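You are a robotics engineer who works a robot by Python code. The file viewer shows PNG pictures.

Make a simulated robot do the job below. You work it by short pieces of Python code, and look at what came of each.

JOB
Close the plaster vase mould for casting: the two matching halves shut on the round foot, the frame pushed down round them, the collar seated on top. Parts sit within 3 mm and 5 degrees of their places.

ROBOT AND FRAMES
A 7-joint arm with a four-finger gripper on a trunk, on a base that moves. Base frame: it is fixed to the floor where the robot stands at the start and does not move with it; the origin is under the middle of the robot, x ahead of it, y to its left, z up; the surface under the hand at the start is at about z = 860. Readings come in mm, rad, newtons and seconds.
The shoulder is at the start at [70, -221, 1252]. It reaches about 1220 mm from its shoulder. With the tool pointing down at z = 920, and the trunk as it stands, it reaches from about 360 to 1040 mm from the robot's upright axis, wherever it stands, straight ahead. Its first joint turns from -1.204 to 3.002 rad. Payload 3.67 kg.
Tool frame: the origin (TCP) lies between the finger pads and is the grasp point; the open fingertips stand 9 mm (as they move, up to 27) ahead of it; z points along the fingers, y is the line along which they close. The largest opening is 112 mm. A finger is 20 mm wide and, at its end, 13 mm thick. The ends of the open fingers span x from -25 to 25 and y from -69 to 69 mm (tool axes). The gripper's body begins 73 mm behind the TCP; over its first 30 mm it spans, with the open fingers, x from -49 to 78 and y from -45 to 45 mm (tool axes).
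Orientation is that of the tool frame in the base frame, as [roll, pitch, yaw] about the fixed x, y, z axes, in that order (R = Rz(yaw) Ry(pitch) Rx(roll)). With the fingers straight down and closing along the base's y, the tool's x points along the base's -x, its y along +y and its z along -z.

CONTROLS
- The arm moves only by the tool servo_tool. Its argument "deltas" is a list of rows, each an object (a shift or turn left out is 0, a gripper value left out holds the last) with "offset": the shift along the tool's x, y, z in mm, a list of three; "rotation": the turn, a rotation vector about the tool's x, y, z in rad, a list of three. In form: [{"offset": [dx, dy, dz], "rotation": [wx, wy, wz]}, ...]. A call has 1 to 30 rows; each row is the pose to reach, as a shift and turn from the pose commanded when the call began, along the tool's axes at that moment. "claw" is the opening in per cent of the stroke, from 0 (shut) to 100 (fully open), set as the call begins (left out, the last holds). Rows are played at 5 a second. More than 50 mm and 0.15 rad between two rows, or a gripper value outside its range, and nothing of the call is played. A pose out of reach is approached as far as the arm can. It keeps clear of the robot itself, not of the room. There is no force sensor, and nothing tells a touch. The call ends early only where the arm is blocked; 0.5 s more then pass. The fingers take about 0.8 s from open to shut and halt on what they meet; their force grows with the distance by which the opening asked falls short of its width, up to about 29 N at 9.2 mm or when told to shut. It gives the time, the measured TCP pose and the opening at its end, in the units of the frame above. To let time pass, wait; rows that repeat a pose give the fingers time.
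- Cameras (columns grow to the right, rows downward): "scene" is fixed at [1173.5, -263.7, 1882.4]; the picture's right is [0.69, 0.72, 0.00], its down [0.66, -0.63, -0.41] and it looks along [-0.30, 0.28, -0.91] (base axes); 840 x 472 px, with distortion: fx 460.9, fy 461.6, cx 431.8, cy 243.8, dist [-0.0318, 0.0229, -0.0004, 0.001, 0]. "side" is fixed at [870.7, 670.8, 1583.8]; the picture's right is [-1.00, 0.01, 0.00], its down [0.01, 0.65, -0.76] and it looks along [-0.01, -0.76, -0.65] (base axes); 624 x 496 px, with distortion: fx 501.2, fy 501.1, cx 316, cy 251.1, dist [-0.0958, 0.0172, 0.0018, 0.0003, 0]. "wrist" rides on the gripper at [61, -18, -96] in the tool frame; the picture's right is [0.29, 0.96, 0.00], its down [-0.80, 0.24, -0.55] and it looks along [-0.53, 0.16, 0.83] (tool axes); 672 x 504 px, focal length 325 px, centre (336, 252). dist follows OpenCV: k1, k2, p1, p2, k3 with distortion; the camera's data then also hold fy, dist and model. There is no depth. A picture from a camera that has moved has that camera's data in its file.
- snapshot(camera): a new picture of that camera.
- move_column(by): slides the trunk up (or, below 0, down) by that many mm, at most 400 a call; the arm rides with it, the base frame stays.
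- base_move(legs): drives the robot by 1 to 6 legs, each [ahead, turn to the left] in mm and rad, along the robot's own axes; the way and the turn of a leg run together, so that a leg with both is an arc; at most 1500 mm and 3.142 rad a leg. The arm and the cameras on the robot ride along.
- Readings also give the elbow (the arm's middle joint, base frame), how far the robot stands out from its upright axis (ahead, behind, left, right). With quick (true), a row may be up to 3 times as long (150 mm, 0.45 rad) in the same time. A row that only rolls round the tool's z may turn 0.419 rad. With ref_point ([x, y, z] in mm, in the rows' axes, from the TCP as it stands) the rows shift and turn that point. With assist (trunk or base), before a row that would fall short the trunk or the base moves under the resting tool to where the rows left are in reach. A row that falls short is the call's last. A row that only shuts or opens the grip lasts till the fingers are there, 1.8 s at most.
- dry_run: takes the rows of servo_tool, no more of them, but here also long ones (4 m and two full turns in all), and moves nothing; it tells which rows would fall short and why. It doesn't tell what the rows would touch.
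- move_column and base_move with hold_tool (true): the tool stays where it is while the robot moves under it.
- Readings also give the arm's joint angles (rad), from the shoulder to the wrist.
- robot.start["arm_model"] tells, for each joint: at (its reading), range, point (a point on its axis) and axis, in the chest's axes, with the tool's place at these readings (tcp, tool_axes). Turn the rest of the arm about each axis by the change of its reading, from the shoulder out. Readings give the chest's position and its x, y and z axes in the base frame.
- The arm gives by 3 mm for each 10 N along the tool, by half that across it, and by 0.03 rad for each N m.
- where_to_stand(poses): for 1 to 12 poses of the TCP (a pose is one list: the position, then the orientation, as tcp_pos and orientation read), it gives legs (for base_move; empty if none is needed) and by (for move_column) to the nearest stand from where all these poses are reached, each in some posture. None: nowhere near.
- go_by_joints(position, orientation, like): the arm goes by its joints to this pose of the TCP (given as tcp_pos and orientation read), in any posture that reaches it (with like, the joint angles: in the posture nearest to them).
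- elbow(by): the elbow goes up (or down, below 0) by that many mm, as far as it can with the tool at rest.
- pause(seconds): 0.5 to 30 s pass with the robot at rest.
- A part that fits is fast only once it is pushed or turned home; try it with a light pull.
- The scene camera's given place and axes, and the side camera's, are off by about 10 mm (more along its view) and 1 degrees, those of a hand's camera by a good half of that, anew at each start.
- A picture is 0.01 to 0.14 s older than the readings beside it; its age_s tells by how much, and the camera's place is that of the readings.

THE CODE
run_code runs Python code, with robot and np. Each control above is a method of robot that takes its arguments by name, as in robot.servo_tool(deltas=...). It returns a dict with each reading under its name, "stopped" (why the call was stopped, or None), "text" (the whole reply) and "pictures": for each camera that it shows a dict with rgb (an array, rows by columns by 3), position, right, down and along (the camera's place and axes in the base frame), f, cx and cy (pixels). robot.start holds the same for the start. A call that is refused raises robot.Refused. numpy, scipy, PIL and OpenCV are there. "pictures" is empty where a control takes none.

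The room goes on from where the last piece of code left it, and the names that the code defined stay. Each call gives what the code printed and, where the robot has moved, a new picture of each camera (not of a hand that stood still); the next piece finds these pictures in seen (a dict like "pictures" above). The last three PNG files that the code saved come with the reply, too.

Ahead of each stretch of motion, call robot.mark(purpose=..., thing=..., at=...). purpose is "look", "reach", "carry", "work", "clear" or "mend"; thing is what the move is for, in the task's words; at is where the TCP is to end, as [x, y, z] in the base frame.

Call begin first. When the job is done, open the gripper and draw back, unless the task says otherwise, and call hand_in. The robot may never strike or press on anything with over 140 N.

Request:
begin()

```text
The code runs in /workdir/runs/start0.
clock: 0.0
tcp_pos: [634.0, 57.2, 1210.9]
orientation: [-3.14, 0.001, -3.141]
grip_width: 112.2
joint angles: [2.777, -0.185, 0.421, 1.869, 0.014, -0.867, 0.447]
elbow: [282.0, -112.9, 1716.6]
trunk travel left (down, up): [-700.0, 140.0]
robot x, y, heading: [3.1, -1.2, -0.006]
stands out: [701.0, 280.0, 300.0, 300.0]
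chest position: [0.2, 0.2, 1252.3]
chest axes: [[1.0, 0.0, -0.0001], [0.0, 1.0, 0.0001], [0.0001, -0.0001, 1.0]]
at 0 s; pictures: scene, wrist, side
```

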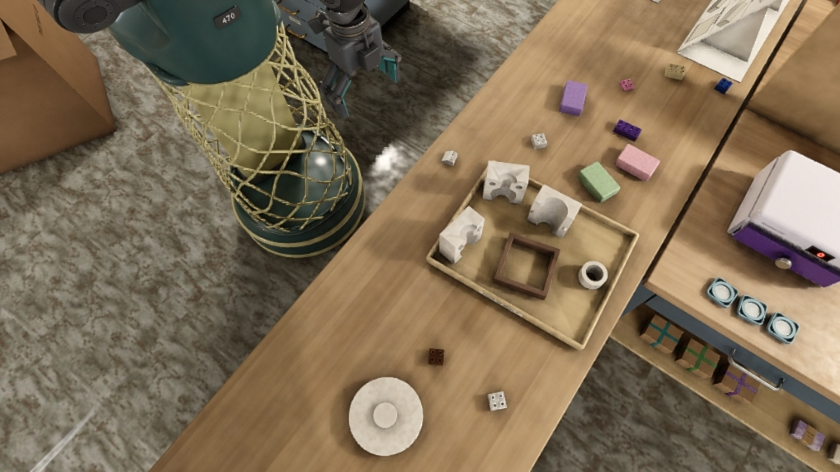

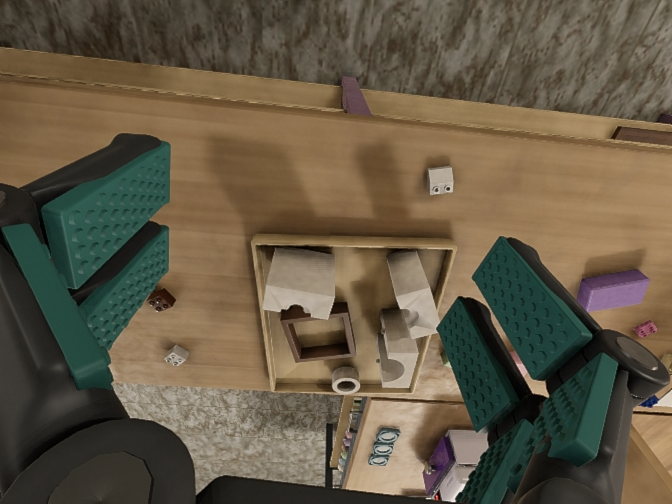

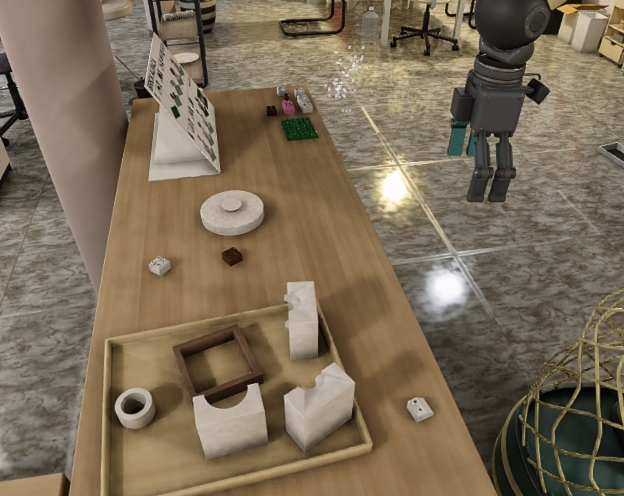

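```python
import cv2, os
from PIL import Image
print(robot.start.keys())
P=robot.start['pictures']
for k,v in P.items():
    print(k,{a:b for a,b in v.items() if a!='rgb'})
print(robot.start['arm_model'])
def crop(pic,x0,y0,x1,y1,s,name,grid=None):
    im=pic['rgb'] if isinstance(pic,dict) else pic
    c=cv2.resize(np.ascontiguousarray(im[y0:y1,x0:x1]),None,fx=s,fy=s,interpolation=cv2.INTER_CUBIC)
    if grid:
        for x in range((x0//grid+1)*grid,x1,grid):
            X=int((x-x0+.5)*s); cv2.line(c,(X,0),(X,8),(255,0,0),1); cv2.putText(c,str(x),(X-12,20),0,0.4,(255,0,0),1)
        for y in range((y0//grid+1)*grid,y1,grid):
            Y=int((y-y0+.5)*s); cv2.line(c,(0,Y),(8,Y),(255,0,0),1); cv2.putText(c,str(y),(10,Y+4),0,0.4,(255,0,0),1)
    Image.fromarray(c).save(name)
    return c
crop(P['scene'],420,145,650,355,5,'a.png',20)
crop(P['side'],95,265,385,496,4,'b.png',20)
crop(P['wrist'],240,225,470,405,5,'c.png',20)
```

```text
dict_keys(['stopped', 'text', 'clock', 'tcp_pos', 'orientation', 'grip_width', 'joint angles', 'elbow', 'trunk travel left (down, up)', 'robot x, y, heading', 'stands out', 'chest position', 'chest axes', 'pictures', 'arm_model'])
scene {'position': array([1173.5, -263.7, 1882.4]), 'right': array([0.6895, 0.7243, 0.    ]), 'down': array([ 0.6599, -0.6281, -0.4123]), 'along': array([-0.2987,  0.2843, -0.911 ]), 'f': 460.9, 'cx': 431.8, 'cy': 243.8, 'fy': 461.6, 'dist': array([-0.0318,  0.0229, -0.0004,  0.001 ,  0.    ]), 'model': 'radial', 'age_s': 0.095}
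wrist {'position': array([ 573.1,   39.3, 1308. ]), 'right': array([-2.883e-01,  9.575e-01, -5.000e-04]), 'down': array([0.7971, 0.2402, 0.5541]), 'along': array([ 0.5306,  0.1593, -0.8325]), 'f': 324.6, 'cx': 336.0, 'cy': 252.0, 'age_s': 0.105}
side {'position': array([ 870.7,  670.8, 1583.8]), 'right': array([-1.    ,  0.0095,  0.    ]), 'down': array([ 0.0062,  0.6497, -0.7601]), 'along': array([-0.0073, -0.7601, -0.6498]), 'f': 501.2, 'cx': 316.0, 'cy': 251.1, 'fy': 501.1, 'dist': array([-0.0958,  0.0172,  0.0018,  0.0003,  0.    ]), 'model': 'radial', 'age_s': 0.1}
{'at': [2.77769, -0.18413, 0.4201, 1.86837, 0.01466, -0.86725, 0.44698], 'range': [[-1.15192, 2.96706], [-0.40143, 2.56563], [-2.56563, 2.56563], [0.03491, 2.51327], [-2.86234, 2.86234], [-2.00713, 2.00713], [-3.00197, 3.00197]], 'point': [[69.8, -136.0, 0.1], [69.8, -221.3, 0.1], [124.4, -192.7, 143.4], [281.9, -111.4, 463.4], [408.7, -50.1, 392.0], [633.2, 57.5, 180.8], [633.2, 57.5, 125.8]], 'axis': [[0.0, -1.0, 0.0001], [0.9346, 0.0, -0.3558], [0.3498, 0.1832, 0.9187], [-0.4406, 0.8976, -0.0112], [0.6878, 0.3295, -0.6468], [0.4322, -0.9018, 0.0001], [0.0002, -0.0001, -1.0]], 'slides': [False, False, False, False, False, False, False], 'tcp': [633.2, 57.5, -40.7], 'tool_axes': [[-1.0, 0.0001, -0.0002], [0.0001, 1.0, -0.0001], [0.0002, -0.0001, -1.0]]}
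at 0 s; pictures: a.png, b.png, c.png
```

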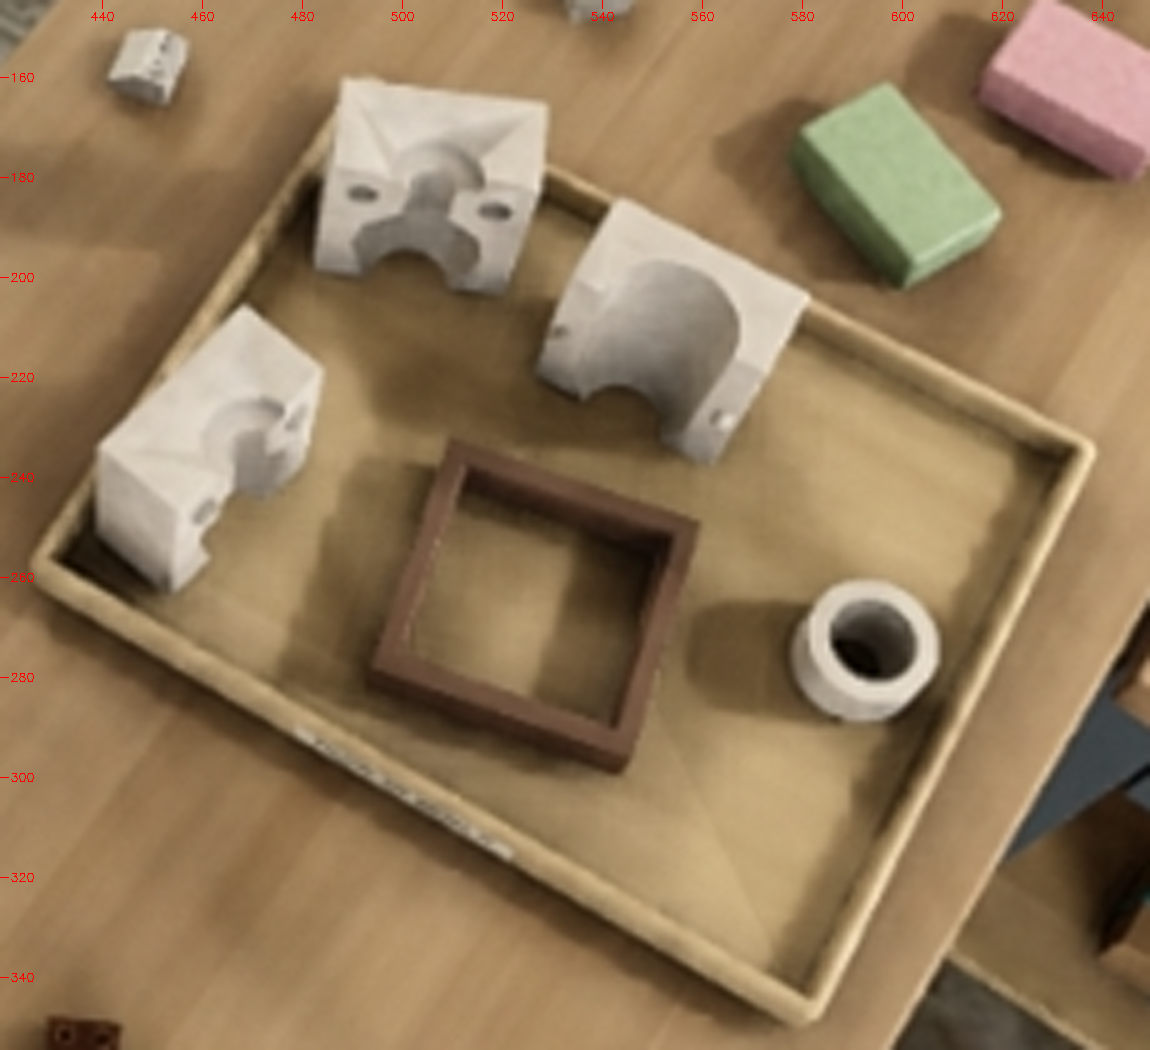

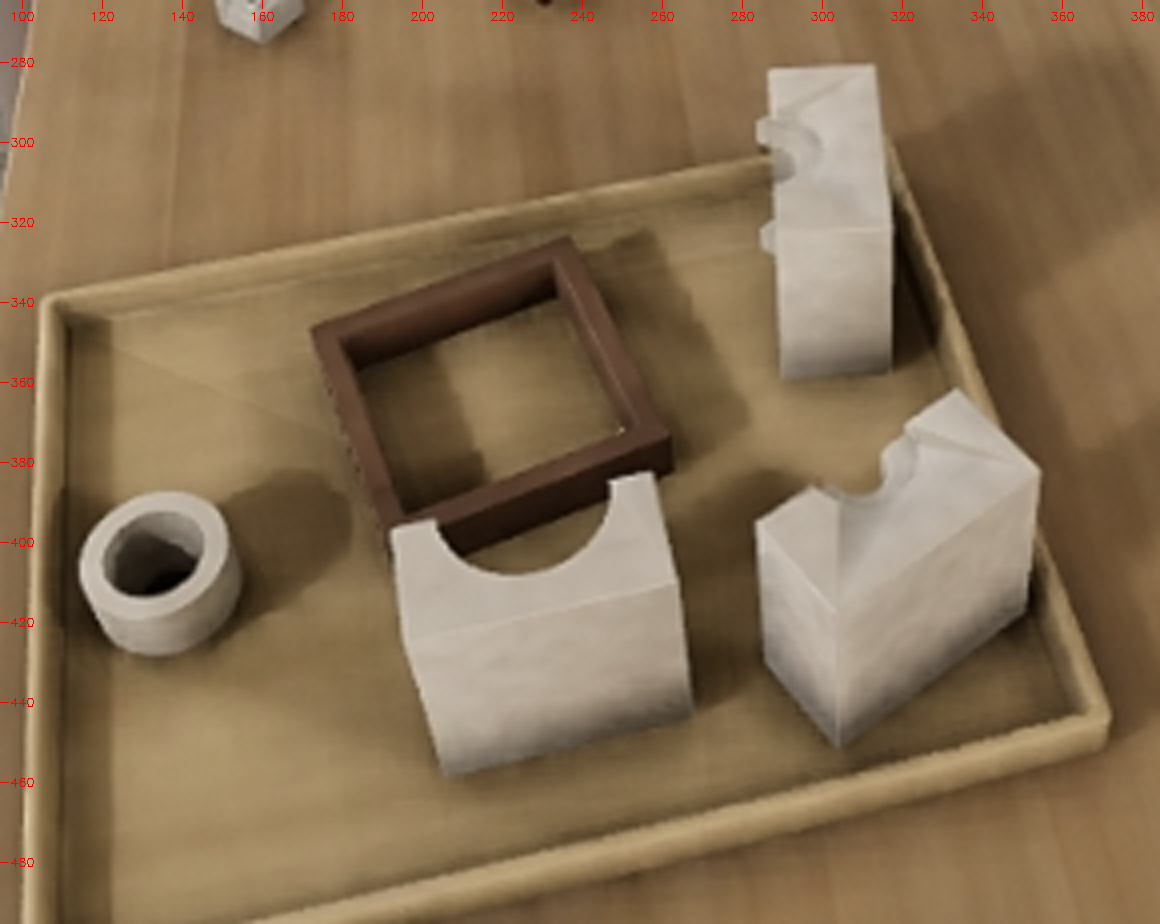

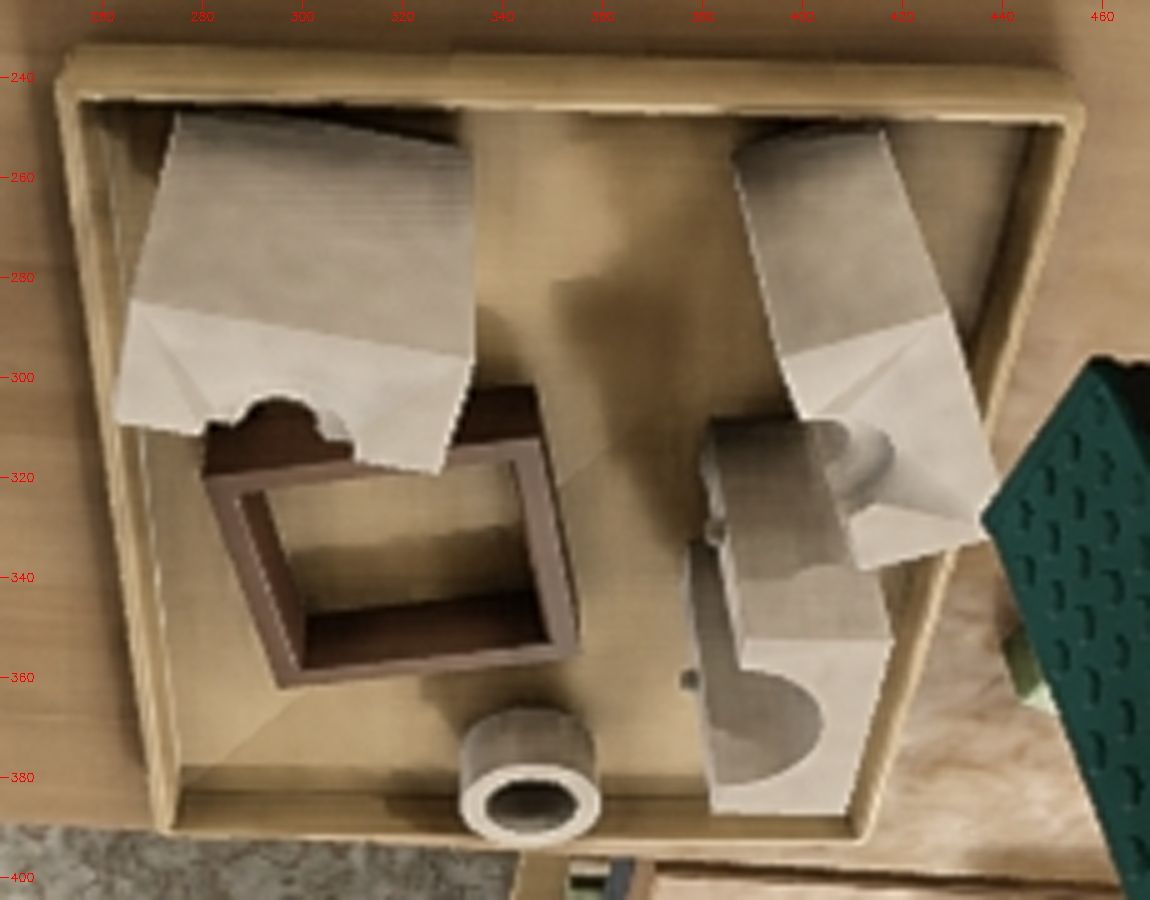

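```python
crop(P['scene'],335,360,445,470,9,'a.png',10)
crop(P['side'],185,175,285,255,10,'b.png',10)
crop(P['side'],130,25,330,195,5,'c.png',20)
```

```text
at 0 s; pictures: a.png, b.png, c.png
```

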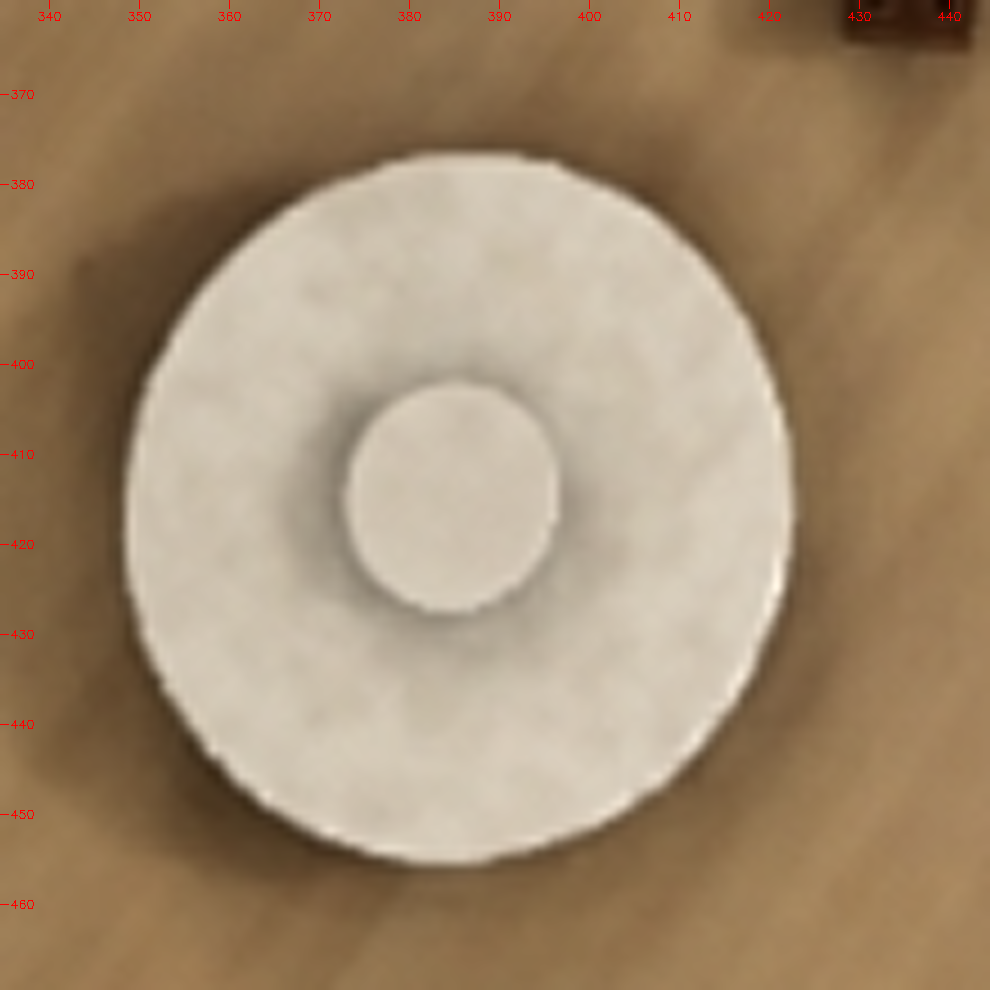

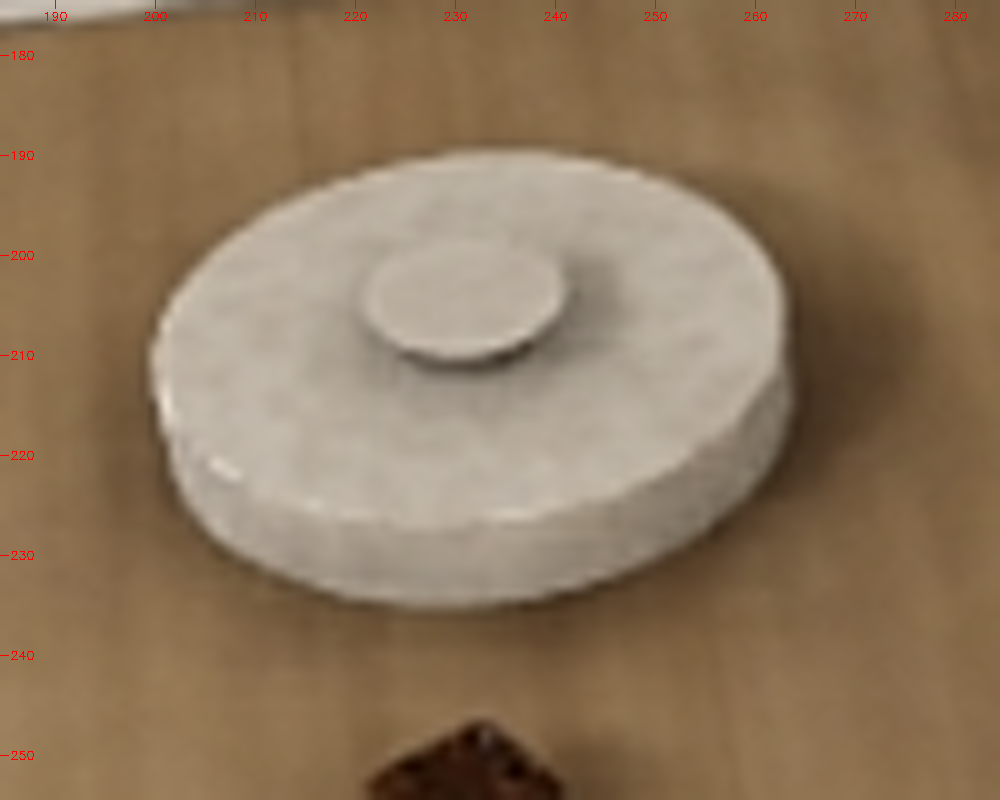

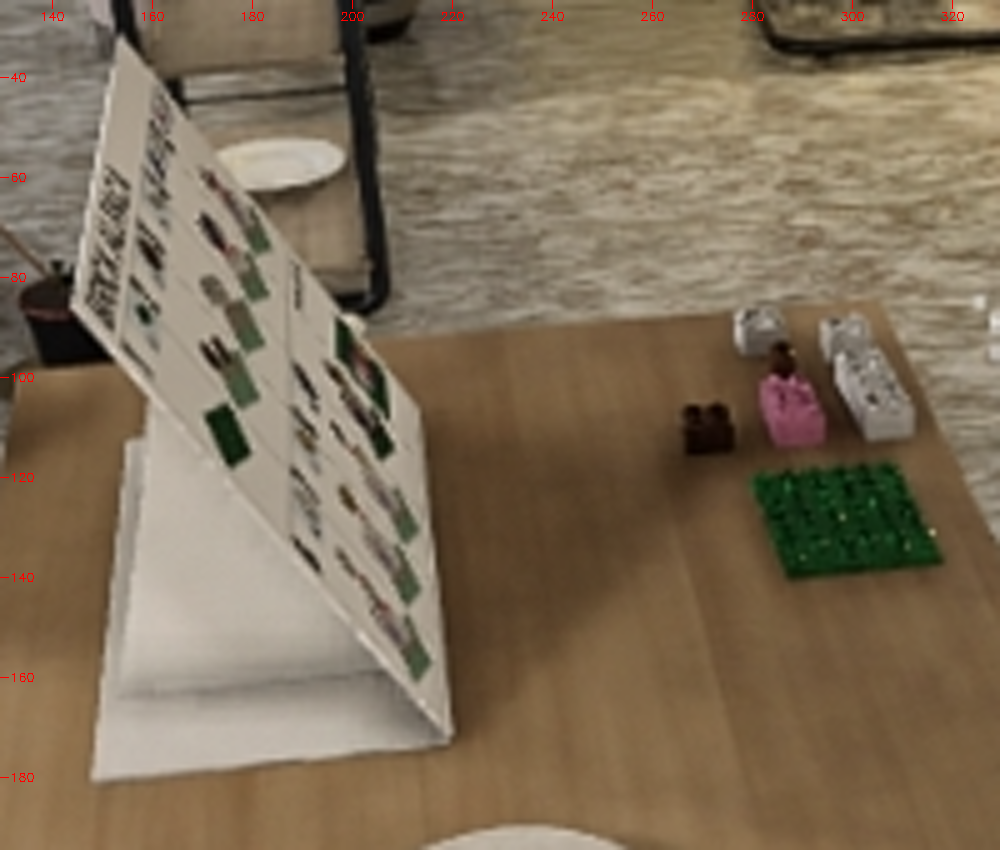

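```python
from scipy.spatial.transform import Rotation as Rot
from scipy.optimize import least_squares
np.set_printoptions(precision=3,suppress=True,linewidth=160)
def avgpic(cam,n=6):
    ims=[];
    for i in range(n):
        r=robot.snapshot(camera=cam); p=r['pictures'][cam]; ims.append(p['rgb'].astype(float))
    q=dict(p); q['rgb']=np.clip(np.mean(ims,0)+.5,0,255).astype(np.uint8); q['sd']=np.std(ims,0).mean()
    for k in ('tcp_pos','orientation','grip_width'):
        if k in r: q[k]=r[k]
    return q
S0={c:avgpic(c) for c in ('scene','side','wrist')}
print({c:(S0[c]['sd'],S0[c].get('tcp_pos')) for c in S0})
print(robot.snapshot(camera='wrist')['text'])
class Cam:
    def __init__(s,p,pos=None,R=None):
        s.pos=np.array(p['position'],float) if pos is None else pos
        if R is None:
            R=np.array([p['right'],p['down'],p['along']],float).T
            u,_,vt=np.linalg.svd(R); R=u@vt
        s.R=R; s.p=p
        s.K=np.array([[p['f'],0,p['cx']],[0,p.get('fy',p['f']),p['cy']],[0,0,1.]])
        s.d=np.array(p.get('dist',np.zeros(5)),float)
    def adj(s,v):
        return Cam(s.p,s.pos+s.R@np.asarray(v[:3]),s.R@Rot.from_rotvec(v[3:6]).as_matrix())
    def proj(s,X):
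        X=np.atleast_2d(np.asarray(X,float)); q=(X-s.pos)@s.R
        x=q[:,0]/q[:,2]; y=q[:,1]/q[:,2]; r2=x*x+y*y
        k1,k2,p1,p2,k3=s.d; g=1+k1*r2+k2*r2**2+k3*r2**3
        xd=x*g+2*p1*x*y+p2*(r2+2*x*x); yd=y*g+p1*(r2+2*y*y)+2*p2*x*y
        return np.c_[xd*s.K[0,0]+s.K[0,2],yd*s.K[1,1]+s.K[1,2]]
    def ray(s,uv):
        n=cv2.undistortPoints(np.asarray(uv,float).reshape(-1,1,2),s.K,s.d).reshape(-1,2)
        return np.c_[n,np.ones(len(n))]@s.R.T
    def onz(s,uv,z):
        d=s.ray(uv); return s.pos+d*((z-s.pos[2])/d[:,2])[:,None]
def tri(obs):
    A=np.zeros((3,3));b=np.zeros(3)
    for c,uv in obs:
        d=c.ray(uv)[0]; d/=np.linalg.norm(d); M=np.eye(3)-np.outer(d,d); A+=M;b+=M@c.pos
    return np.linalg.solve(A,b)
C0={c:Cam(S0[c]) for c in S0}
def uc(x0,y0,s): return lambda X,Y:(x0+(X+.5)/s-.5,y0+(Y+.5)/s-.5)
sc=uc(420,145,5); sd=uc(95,265,4); wr=uc(240,225,5)
obs={
'A_bt+':{'scene':sc(245,305),'side':sd(891,228),'wrist':wr(473,359)},
'A_ft+':{'scene':sc(323,372),'side':sd(777,231),'wrist':wr(441,474)},
'A_bt-':{'scene':sc(98,447),'side':sd(875,65),'wrist':wr(131,300)},
'A_ft-':{'scene':sc(172,510),'side':sd(769,70),'wrist':wr(116,421)},
'A_bb+':{'side':sd(889,373),'wrist':wr(470,153)},
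'A_bb-':{'scene':sc(97,530),'wrist':wr(178,114)},
'B_bt-':{'scene':sc(343,79),'side':sd(1040,470),'wrist':wr(948,314)},
'B_bt+':{'scene':sc(548,104),'side':sd(838,612)},
'B_ft+':{'scene':sc(541,186),'side':sd(756,522),'wrist':wr(860,570)},
'B_ft-':{'scene':sc(328,168),'side':sd(957,390),'wrist':wr(781,357)},
'B_fb-':{'scene':sc(314,268),'wrist':wr(735,153)},
'B_fb+':{'scene':sc(503,293),'side':sd(766,662)},
'B_bb-':{'side':sd(1027,613),'wrist':wr(883,130)},
'F1':{'scene':sc(452,438),'side':sd(670,435),'wrist':wr(540,437)},
'F2':{'scene':sc(700,522),'wrist':wr(579,655)},
'F3':{'scene':sc(631,757),'side':sd(311,329),'wrist':wr(279,688)},
'F4':{'scene':sc(371,668),'side':sd(569,237),'wrist':wr(204,477)},
'Col':{'scene':sc(873,640),'side':sd(154,553),'wrist':wr(531,805)},
'C_bt+':{'scene':sc(810,297),'side':sd(408,640),'wrist':wr(846,815)},
'C_bt-':{'scene':sc(621,198),'side':sd(677,581),'wrist':wr(892,641)},
'boss':{'scene':uc(335,360,9)(452,497),'side':uc(185,175,10)(465,297)},
}
for k,o in obs.items():
    X=tri([(C0[c],uv) for c,uv in o.items()])
    print(k,X,[ (c,np.round(C0[c].proj(X)[0]-uv,1)) for c,uv in o.items()])
```

```text
{'scene': (np.float64(0.7041147544475428), None), 'side': (np.float64(0.6625511244934909), None), 'wrist': (np.float64(3.028136897380642), None)}
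taken
A_bt+ [863.205 132.782 973.174] [('scene', array([-4.1,  3. ])), ('side', array([0.1, 0.6])), ('wrist', array([6.2, 5.1]))]
A_ft+ [909.539 135.01  972.567] [('scene', array([-4.2,  2.4])), ('side', array([-0.2,  1.4])), ('wrist', array([4.6, 4.9]))]
A_bt- [868.251  37.88  973.743] [('scene', array([-3.7,  2.4])), ('side', array([0.6, 0.2])), ('wrist', array([5.8, 4.5]))]
A_ft- [913.3    40.744 973.788] [('scene', array([-3.1,  2.7])), ('side', array([1.3, 0.2])), ('wrist', array([4.9, 4.3]))]
A_bb+ [863.361 121.771 865.102] [('side', array([0.3, 0.3])), ('wrist', array([-0.3,  0.3]))]
A_bb- [867.667  37.474 883.484] [('scene', array([-4.1,  2.1])), ('wrist', array([5.7, 4.1]))]
B_bt- [811.173 251.151 973.881] [('scene', array([-4. ,  3.3])), ('side', array([0. , 1.6])), ('wrist', array([6.3, 5.7]))]
B_bt+ [887.197 314.8   987.702] [('scene', array([-1.6, -1. ])), ('side', array([-3.1,  1. ]))]
B_ft+ [913.511 272.426 973.325] [('scene', array([-5. ,  3.8])), ('side', array([-0.8,  2.2])), ('wrist', array([6.3, 6.2]))]
B_ft- [839.335 213.314 971.86 ] [('scene', array([-3.6,  2.9])), ('side', array([0.2, 1.3])), ('wrist', array([5.3, 5. ]))]
B_fb- [838.73  217.37  870.446] [('scene', array([-3.8,  3.5])), ('wrist', array([6.7, 4.2]))]
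B_fb+ [915.616 277.806 891.228] [('scene', array([-1.3, -0.7])), ('side', array([-2.3,  0.7]))]
B_bb- [810.783 245.353 872.429] [('side', array([-0.1, -0.1])), ('wrist', array([ 0.1, -0.1]))]
F1 [954.529 183.265 901.148] [('scene', array([-4.9,  2.8])), ('side', array([-0.3,  1.8])), ('wrist', array([4.6, 5.1]))]
F2 [1065.777  238.478  893.645] [('scene', array([-3.9,  3.9])), ('wrist', array([5.5, 3.7]))]
F3 [1115.047  126.244  899.176] [('scene', array([-5.2,  2.6])), ('side', array([-0.7,  1.5])), ('wrist', array([3.8, 4.3]))]
F4 [1006.972   74.232  900.135] [('scene', array([-4.5,  2.3])), ('side', array([0.1, 1.2])), ('wrist', array([4. , 4.4]))]
Col [1154.267  243.225  904.664] [('scene', array([-6.,  3.])), ('side', array([-1.7,  2.6])), ('wrist', array([3.6, 4.9]))]
C_bt+ [1032.604  318.668  971.233] [('scene', array([-5.9,  2.9])), ('side', array([-3.2,  3. ])), ('wrist', array([4.4, 5.3]))]
C_bt- [941.521 295.578 972.181] [('scene', array([-5.3,  3.3])), ('side', array([-2. ,  2.5])), ('wrist', array([5.7, 5.6]))]
boss [1059.99  -285.628  911.289] [('scene', array([-0.2, -0.2])), ('side', array([-0.2,  0.1]))]
at 0 s; pictures: none, as the robot has not moved
```

```python
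crop(S0['scene'],485,222,615,305,9,'a.png',10)
crop(S0['side'],105,315,275,440,7,'b.png',10)
crop(S0['wrist'],270,292,370,400,10,'c.png',10)
```

```text
at 0 s; pictures: a.png, b.png, c.png
```

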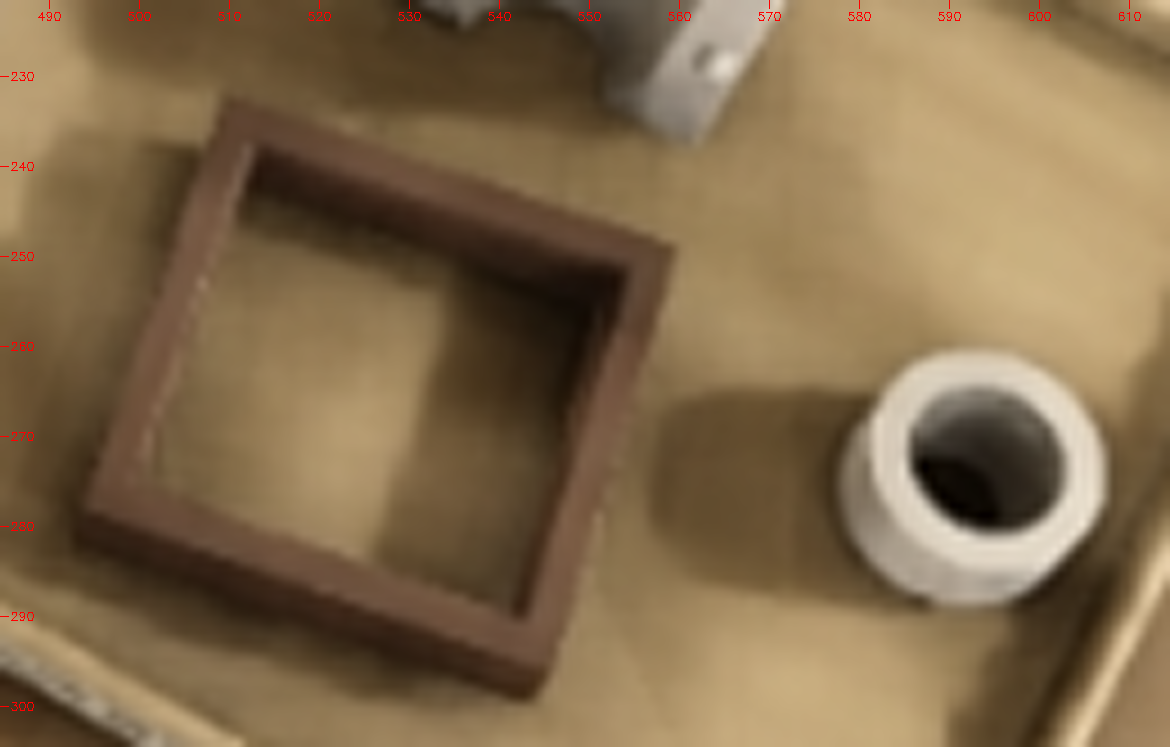

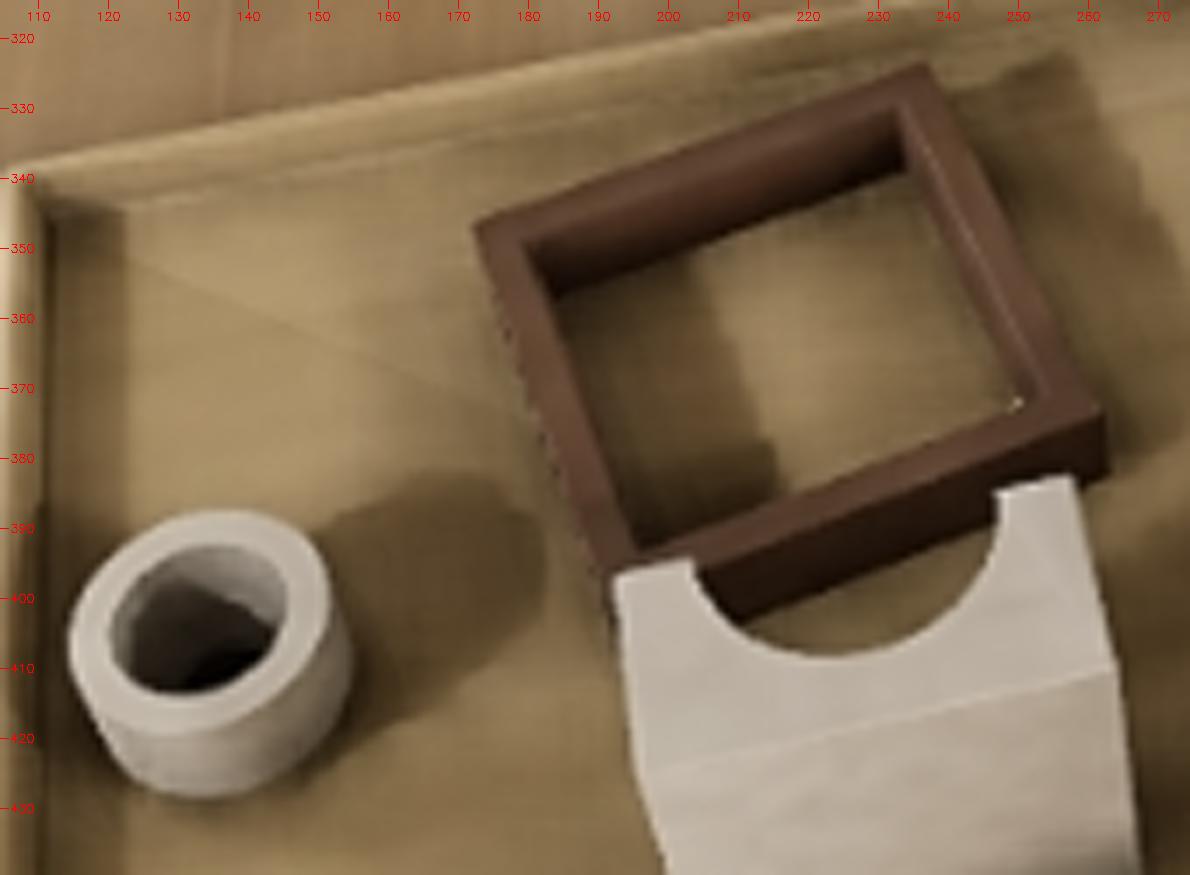

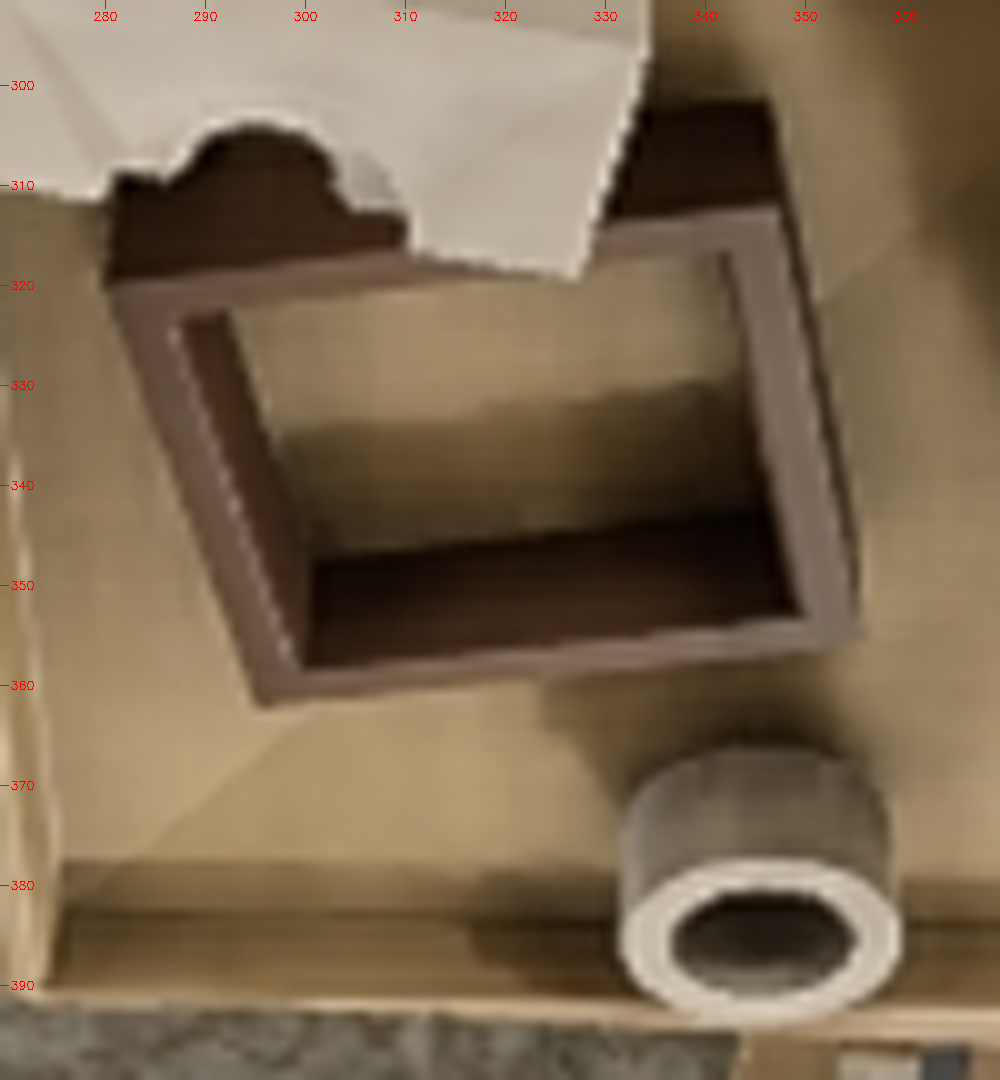

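```python
def Rz(a): return np.array([[np.cos(a),-np.sin(a),0],[np.sin(a),np.cos(a),0],[0,0,1]])
sc2=uc(485,222,9); sd2=uc(105,315,7); wr2=uc(270,292,10)
# half: local x = front normal, origin at middle of parting face
init=dict(zf=866,W=95,D=46,H=102,Ax=911,Ay=88,Aa=0.05,Bx=876,By=243,Ba=-0.9,Fx=1035,Fy=155,Fa=0.45,FL=124,FW=121,Ft=12,Fh=30,
          Kx=1154,Ky=243,Kz=905,Ox=1060,Oy=-286,Oz=895)
def halfpt(p,n,l): return np.array([p[n+'x'],p[n+'y'],p['zf']])+Rz(p[n+'a'])@np.array([-p['D']*l[0],p['W']/2*l[1],p['H']*l[2]])
def frpt(p,sx,sy,inner,top): return np.array([p['Fx'],p['Fy'],p['zf']])+Rz(p['Fa'])@np.array([sx*(p['FL']/2-inner*p['Ft']),sy*(p['FW']/2-inner*p['Ft']),top*p['Fh']])
PT=[(lambda p,l=l,n=n:halfpt(p,n,l),obs[k]) for k,n,l in [('A_bt+','A',(1,1,1)),('A_ft+','A',(0,1,1)),('A_bt-','A',(1,-1,1)),('A_ft-','A',(0,-1,1)),('A_bb+','A',(1,1,0)),('A_bb-','A',(1,-1,0)),
 ('B_bt-','B',(1,-1,1)),('B_bt+','B',(1,1,1)),('B_ft+','B',(0,1,1)),('B_ft-','B',(0,-1,1)),('B_fb-','B',(0,-1,0)),('B_fb+','B',(0,1,0)),('B_bb-','B',(1,-1,0))]]
PT+=[(lambda p:halfpt(p,'A',(0,-1,0)),{'scene':sc(172,592)}),(lambda p:halfpt(p,'A',(0,1,0)),{'side':sd(783,379)}),(lambda p:halfpt(p,'B',(1,1,0)),{'side':sd(838,747)})]
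PT+=[(lambda p:frpt(p,-1,1,0,1),{'scene':sc2(226,95),'side':sd2(1102,411),'wrist':wr2(777,205)}),
(lambda p:frpt(p,1,1,0,1),{'scene':sc2(678,248),'wrist':wr2(858,643)}),
(lambda p:frpt(p,1,-1,0,1),{'scene':sc2(553,667),'side':sd2(472,226),'wrist':wr2(258,709)}),
(lambda p:frpt(p,-1,-1,0,1),{'scene':sc2(84,507),'side':sd2(925,62),'wrist':wr2(105,287)}),
(lambda p:frpt(p,-1,1,1,1),{'scene':sc2(256,146),'side':sd2(1027,399),'wrist':wr2(724,252)}),
(lambda p:frpt(p,1,1,1,1),{'scene':sc2(628,270),'side':sd2(638,550),'wrist':wr2(805,616)}),
(lambda p:frpt(p,1,-1,1,1),{'scene':sc2(526,618),'side':sd2(524,241),'wrist':wr2(298,669)}),
(lambda p:frpt(p,-1,-1,1,1),{'side':sd2(897,104),'wrist':wr2(175,318)}),
(lambda p:frpt(p,-1,1,0,0),{'side':sd2(1110,474),'wrist':wr2(770,98)}),
(lambda p:frpt(p,1,-1,0,0),{'scene':sc2(534,702)}),
(lambda p:frpt(p,-1,-1,0,0),{'scene':sc2(74,542)}),
(lambda p:np.array([p['Kx'],p['Ky'],p['Kz']]),{'scene':sc2(988,460),'side':sd2(199,619),'wrist':wr2(763,942)}),
(lambda p:np.array([p['Ox'],p['Oy'],p['Oz']]),obs['boss'])]
free={'T1':{'scene':sc(37,562),'wrist':wr(64,88)},'T2':{'scene':sc(812,1012),'side':sd(45,301),'wrist':wr(163,828)},'T3':{'scene':sc(1090,447),'wrist':wr(862,835)},
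      'T4':{'side':sd(1103,712),'wrist':wr(1078,115)},'C1':obs['C_bt+'],'C2':obs['C_bt-']}
for k,o in free.items():
    X=tri([(C0[c],uv) for c,uv in o.items()])
    for i,a in enumerate('xyz'): init[k+a]=X[i]
    PT.append((lambda p,k=k:np.array([p[k+'x'],p[k+'y'],p[k+'z']]),o))
keys=list(init); cams=['scene','side','wrist']
sig={'scene':[7,7,12,.012,.012,.012],'side':[7,7,12,.012,.012,.012],'wrist':[4,4,6,.007,.007,.007]}
def res(v):
    p=dict(zip(keys,v[18:])); C={c:C0[c].adj(v[6*i:6*i+6]) for i,c in enumerate(cams)}; r=[]
    for f,o in PT:
        X=f(p)
        for c,uv in o.items(): r+=list((C[c].proj(X)[0]-uv)/0.4)
    for i,c in enumerate(cams): r+=list(v[6*i:6*i+6]/sig[c])
    return np.array(r)
so=least_squares(res,np.r_[np.zeros(18),[init[k] for k in keys]],loss='soft_l1',x_scale='jac')
cov=np.linalg.inv(so.jac.T@so.jac); sdv=np.sqrt(np.diag(cov))
print(so.x[:18].reshape(3,6)); print(np.std(so.fun[:-18])*.4)
for k,v,s in zip(keys,so.x[18:],sdv[18:]): print(k,round(v,3),'+-',round(s,2))
p0=dict(zip(keys,so.x[18:])); C1={c:C0[c].adj(so.x[6*i:6*i+6]) for i,c in enumerate(cams)}; v0=so.x[:18].copy()
print('table edge',C1['wrist'].onz([(0,80),(336,113),(600,145)],860),C1['scene'].onz([(152,470),(370,215),(555,2)],860))
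```

```text
[[ 2.444 -2.301  6.838 -0.011 -0.014 -0.004]
 [-8.576 -7.843 -6.236 -0.005  0.01  -0.003]
 [-0.035 -2.605  0.485 -0.02   0.007  0.002]]
0.5265443409226157
zf 876.848 +- 8.14
W 94.036 +- 1.23
D 46.35 +- 0.66
H 97.015 +- 1.46
Ax 912.178 +- 5.3
Ay 82.958 +- 4.09
Aa 0.061 +- 0.01
Bx 876.069 +- 5.26
By 237.411 +- 4.63
Ba -0.912 +- 0.01
Fx 1035.141 +- 6.29
Fy 150.291 +- 4.57
Fa 0.454 +- 0.01
FL 120.324 +- 1.6
FW 120.099 +- 1.58
Ft 10.55 +- 0.33
Fh 25.862 +- 0.78
Kx 1153.292 +- 7.46
Ky 239.341 +- 5.33
Kz 909.114 +- 7.87
Ox 1059.055 +- 6.58
Oy -296.84 +- 6.54
Oz 906.065 +- 8.33
T1x 864.551 +- 5.11
T1y -2.05 +- 4.16
T1z 892.058 +- 7.97
T2x 1242.539 +- 8.3
T2y 98.096 +- 5.15
T2z 890.44 +- 8.13
T3x 1162.316 +- 7.92
T3y 398.929 +- 6.75
T3z 889.435 +- 8.31
T4x 785.153 +- 5.04
T4y 298.016 +- 5.01
T4z 892.783 +- 7.93
C1x 1031.159 +- 6.44
C1y 313.67 +- 5.46
C1z 974.753 +- 7.19
C2x 940.904 +- 5.71
C2y 289.886 +- 5.1
C2z 973.702 +- 7.16
table edge [[ 739.971 -333.953  860.   ]
 [ 657.962   68.085  860.   ]
 [ 592.879  426.005  860.   ]] [[ 813.116 -712.458  860.   ]
 [ 674.951  -20.205  860.   ]
 [ 497.293  886.359  860.   ]]
at 0 s; pictures: none, as the robot has not moved
```

```python
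crop(S0['wrist'],0,120,220,400,4,'a.png',20)
crop(S0['wrist'],420,220,672,504,4,'b.png',20)
a=crop(S0['side'],435,90,535,215,7,'c.png',10); b=crop(S0['scene'],305,0,415,125,7,'c.png',10)
Image.fromarray(np.hstack([a,b])).save('c.png')
```

```text
at 0 s; pictures: a.png, b.png, c.png
```

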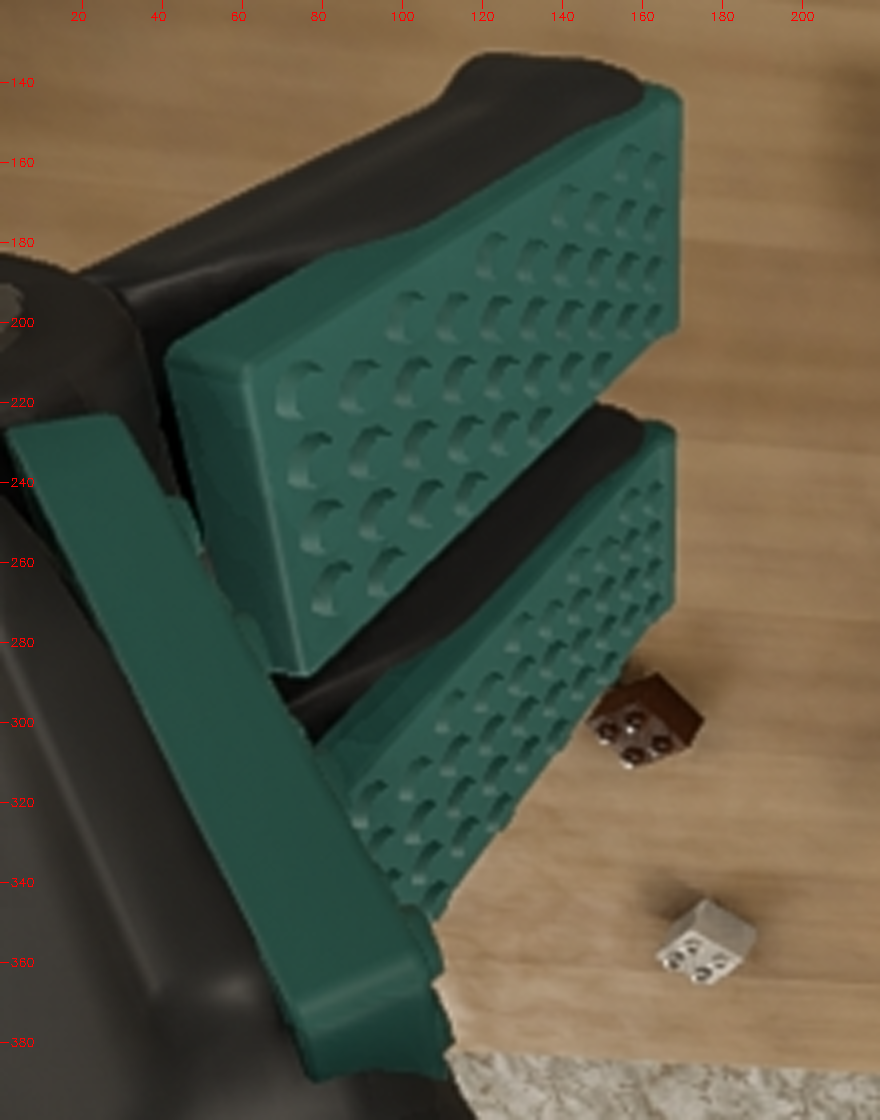

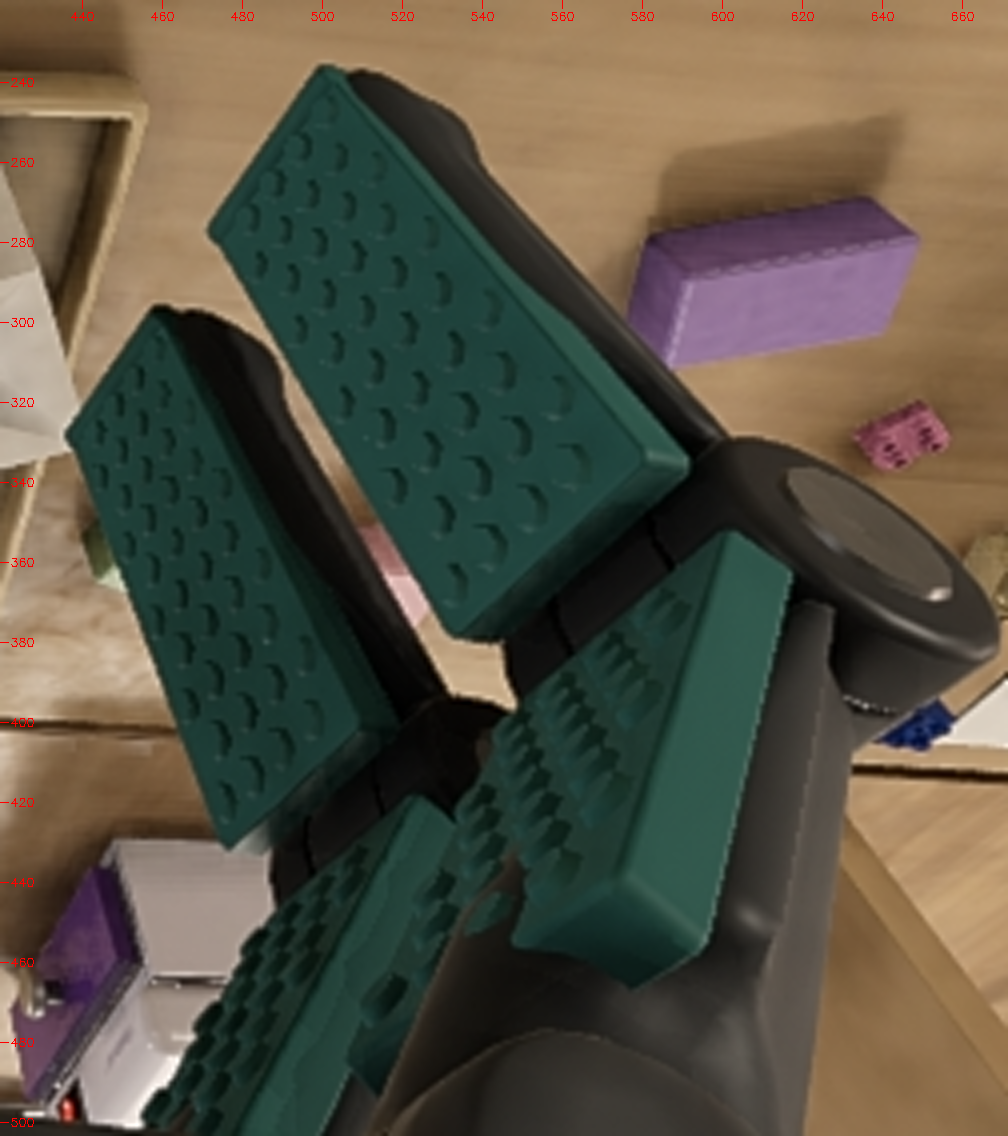

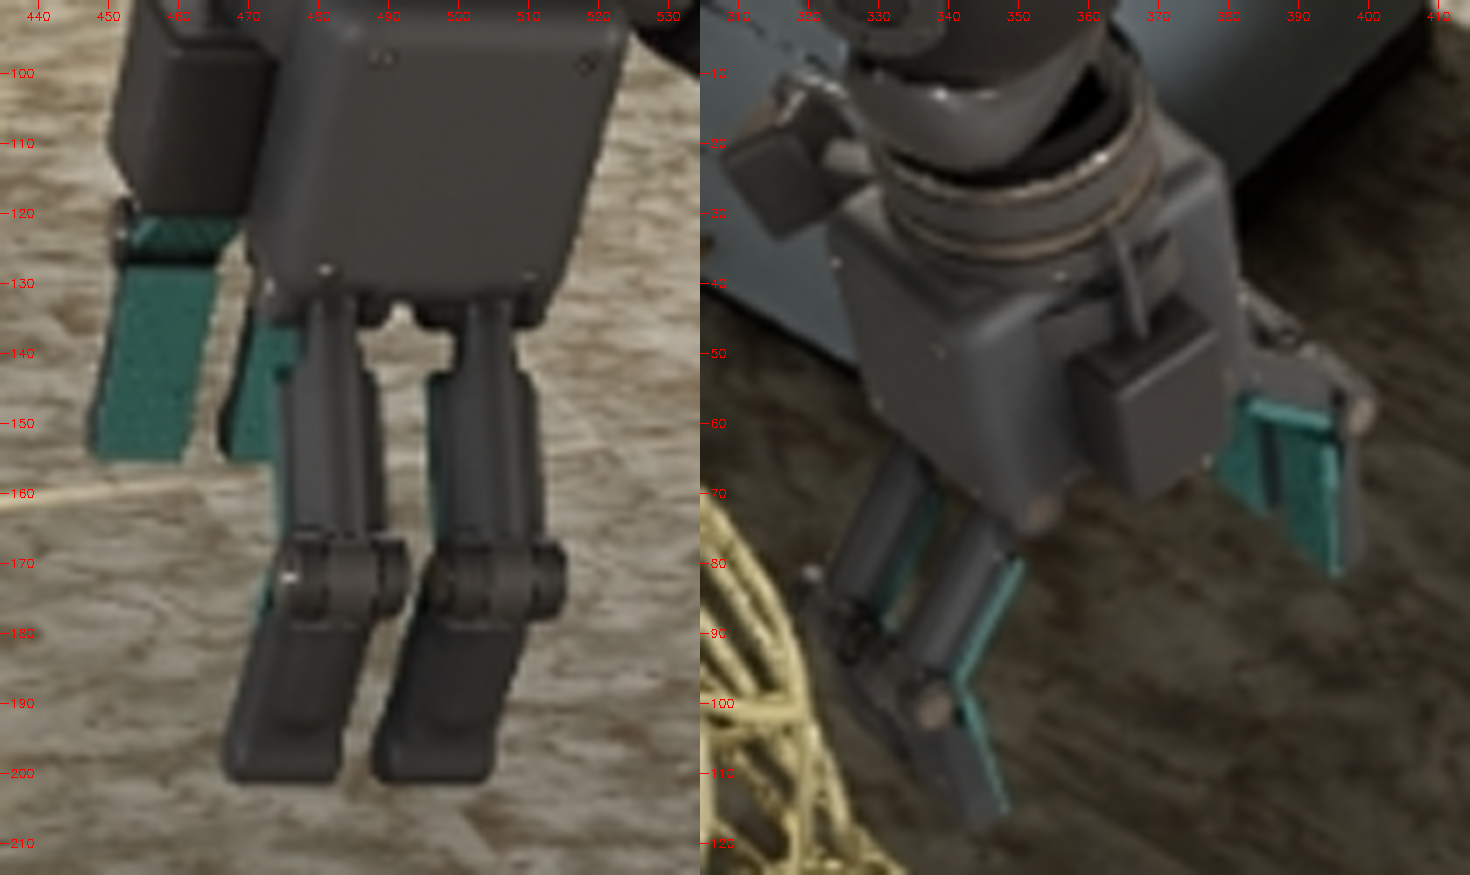

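```python
def Rof(o): return Rot.from_euler('xyz',o).as_matrix()
T0p=np.array(robot.start['tcp_pos']); T0R=Rof(robot.start['orientation'])
cw=C0['wrist']; cp=T0R.T@(cw.pos-T0p); cR=T0R.T@cw.R
print(cp,cR.T)
CT=Cam(S0['wrist'],cp,cR)  # camera in tool frame, nominal
l=uc(0,120,4); r_=uc(420,220,4)
pads=[((1,1,-1,1),l(683,95)),((1,0,-1,1),l(679,329)),((1,1,-1,0),l(246,369)),((1,0,-1,0),l(307,676)),((-1,0,-1,1),l(677,428)),((-1,1,-1,1),l(674,604)),
((1,1,1,1),r_(324,63)),((1,0,1,1),r_(206,232)),((1,1,1,0),r_(646,456)),((1,0,1,0),r_(455,637)),((-1,0,1,1),r_(157,305)),((-1,1,1,1),r_(64,435)),((-1,0,1,0),r_(367,729)),((-1,1,1,0),r_(226,850))]
def padpt(q,k):
    sx,out,sy,tip=k
    return np.array([sx*(q[0] if out else q[1]),sy*(q[2] if tip else q[3]),q[4] if tip else q[5]])
def res(v):
    c=CT.adj(v[:6]); q=v[6:]
    r=[(c.proj(padpt(q,k))[0]-uv)/.6 for k,uv in pads]
    return np.r_[np.ravel(r),v[:6]/sig['wrist'],(q[0]-25)/.7,(q[1]-5)/.7,(q[2]-56.1)/.7,(q[3]-56.1)/1.5,(q[4]-9)/1]
so=least_squares(res,np.r_[np.zeros(6),25,5,56,56,9,-30],x_scale='jac')
print(so.x, np.sqrt(np.diag(np.linalg.inv(so.jac.T@so.jac))));print(so.fun*.6)
```

```text
[ 60.813 -18.019 -97.132] [[ 0.288  0.958 -0.001]
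 [-0.798  0.239 -0.554]
 [-0.53   0.16   0.833]]
[  1.875  -7.715   4.169  -0.012   0.004   0.001  24.61    5.167  56.066  57.445   8.637 -35.794] [0.352 0.646 1.455 0.003 0.003 0.001 0.266 0.103 0.576 0.601 0.982 1.088]
[-0.21   0.474 -0.032 -0.695  0.112 -0.385 -0.104  0.348  0.093  0.686  0.23  -0.561 -0.881  0.62   0.463 -0.51   0.935 -0.412 -0.659  0.875 -0.424  0.426
  0.908 -0.063 -0.448 -1.576  0.057  0.943  0.281 -1.157  0.417 -1.008  0.324  0.093 -0.334  0.143 -0.029  0.538 -0.218]
at 0 s; pictures: none, as the robot has not moved
```

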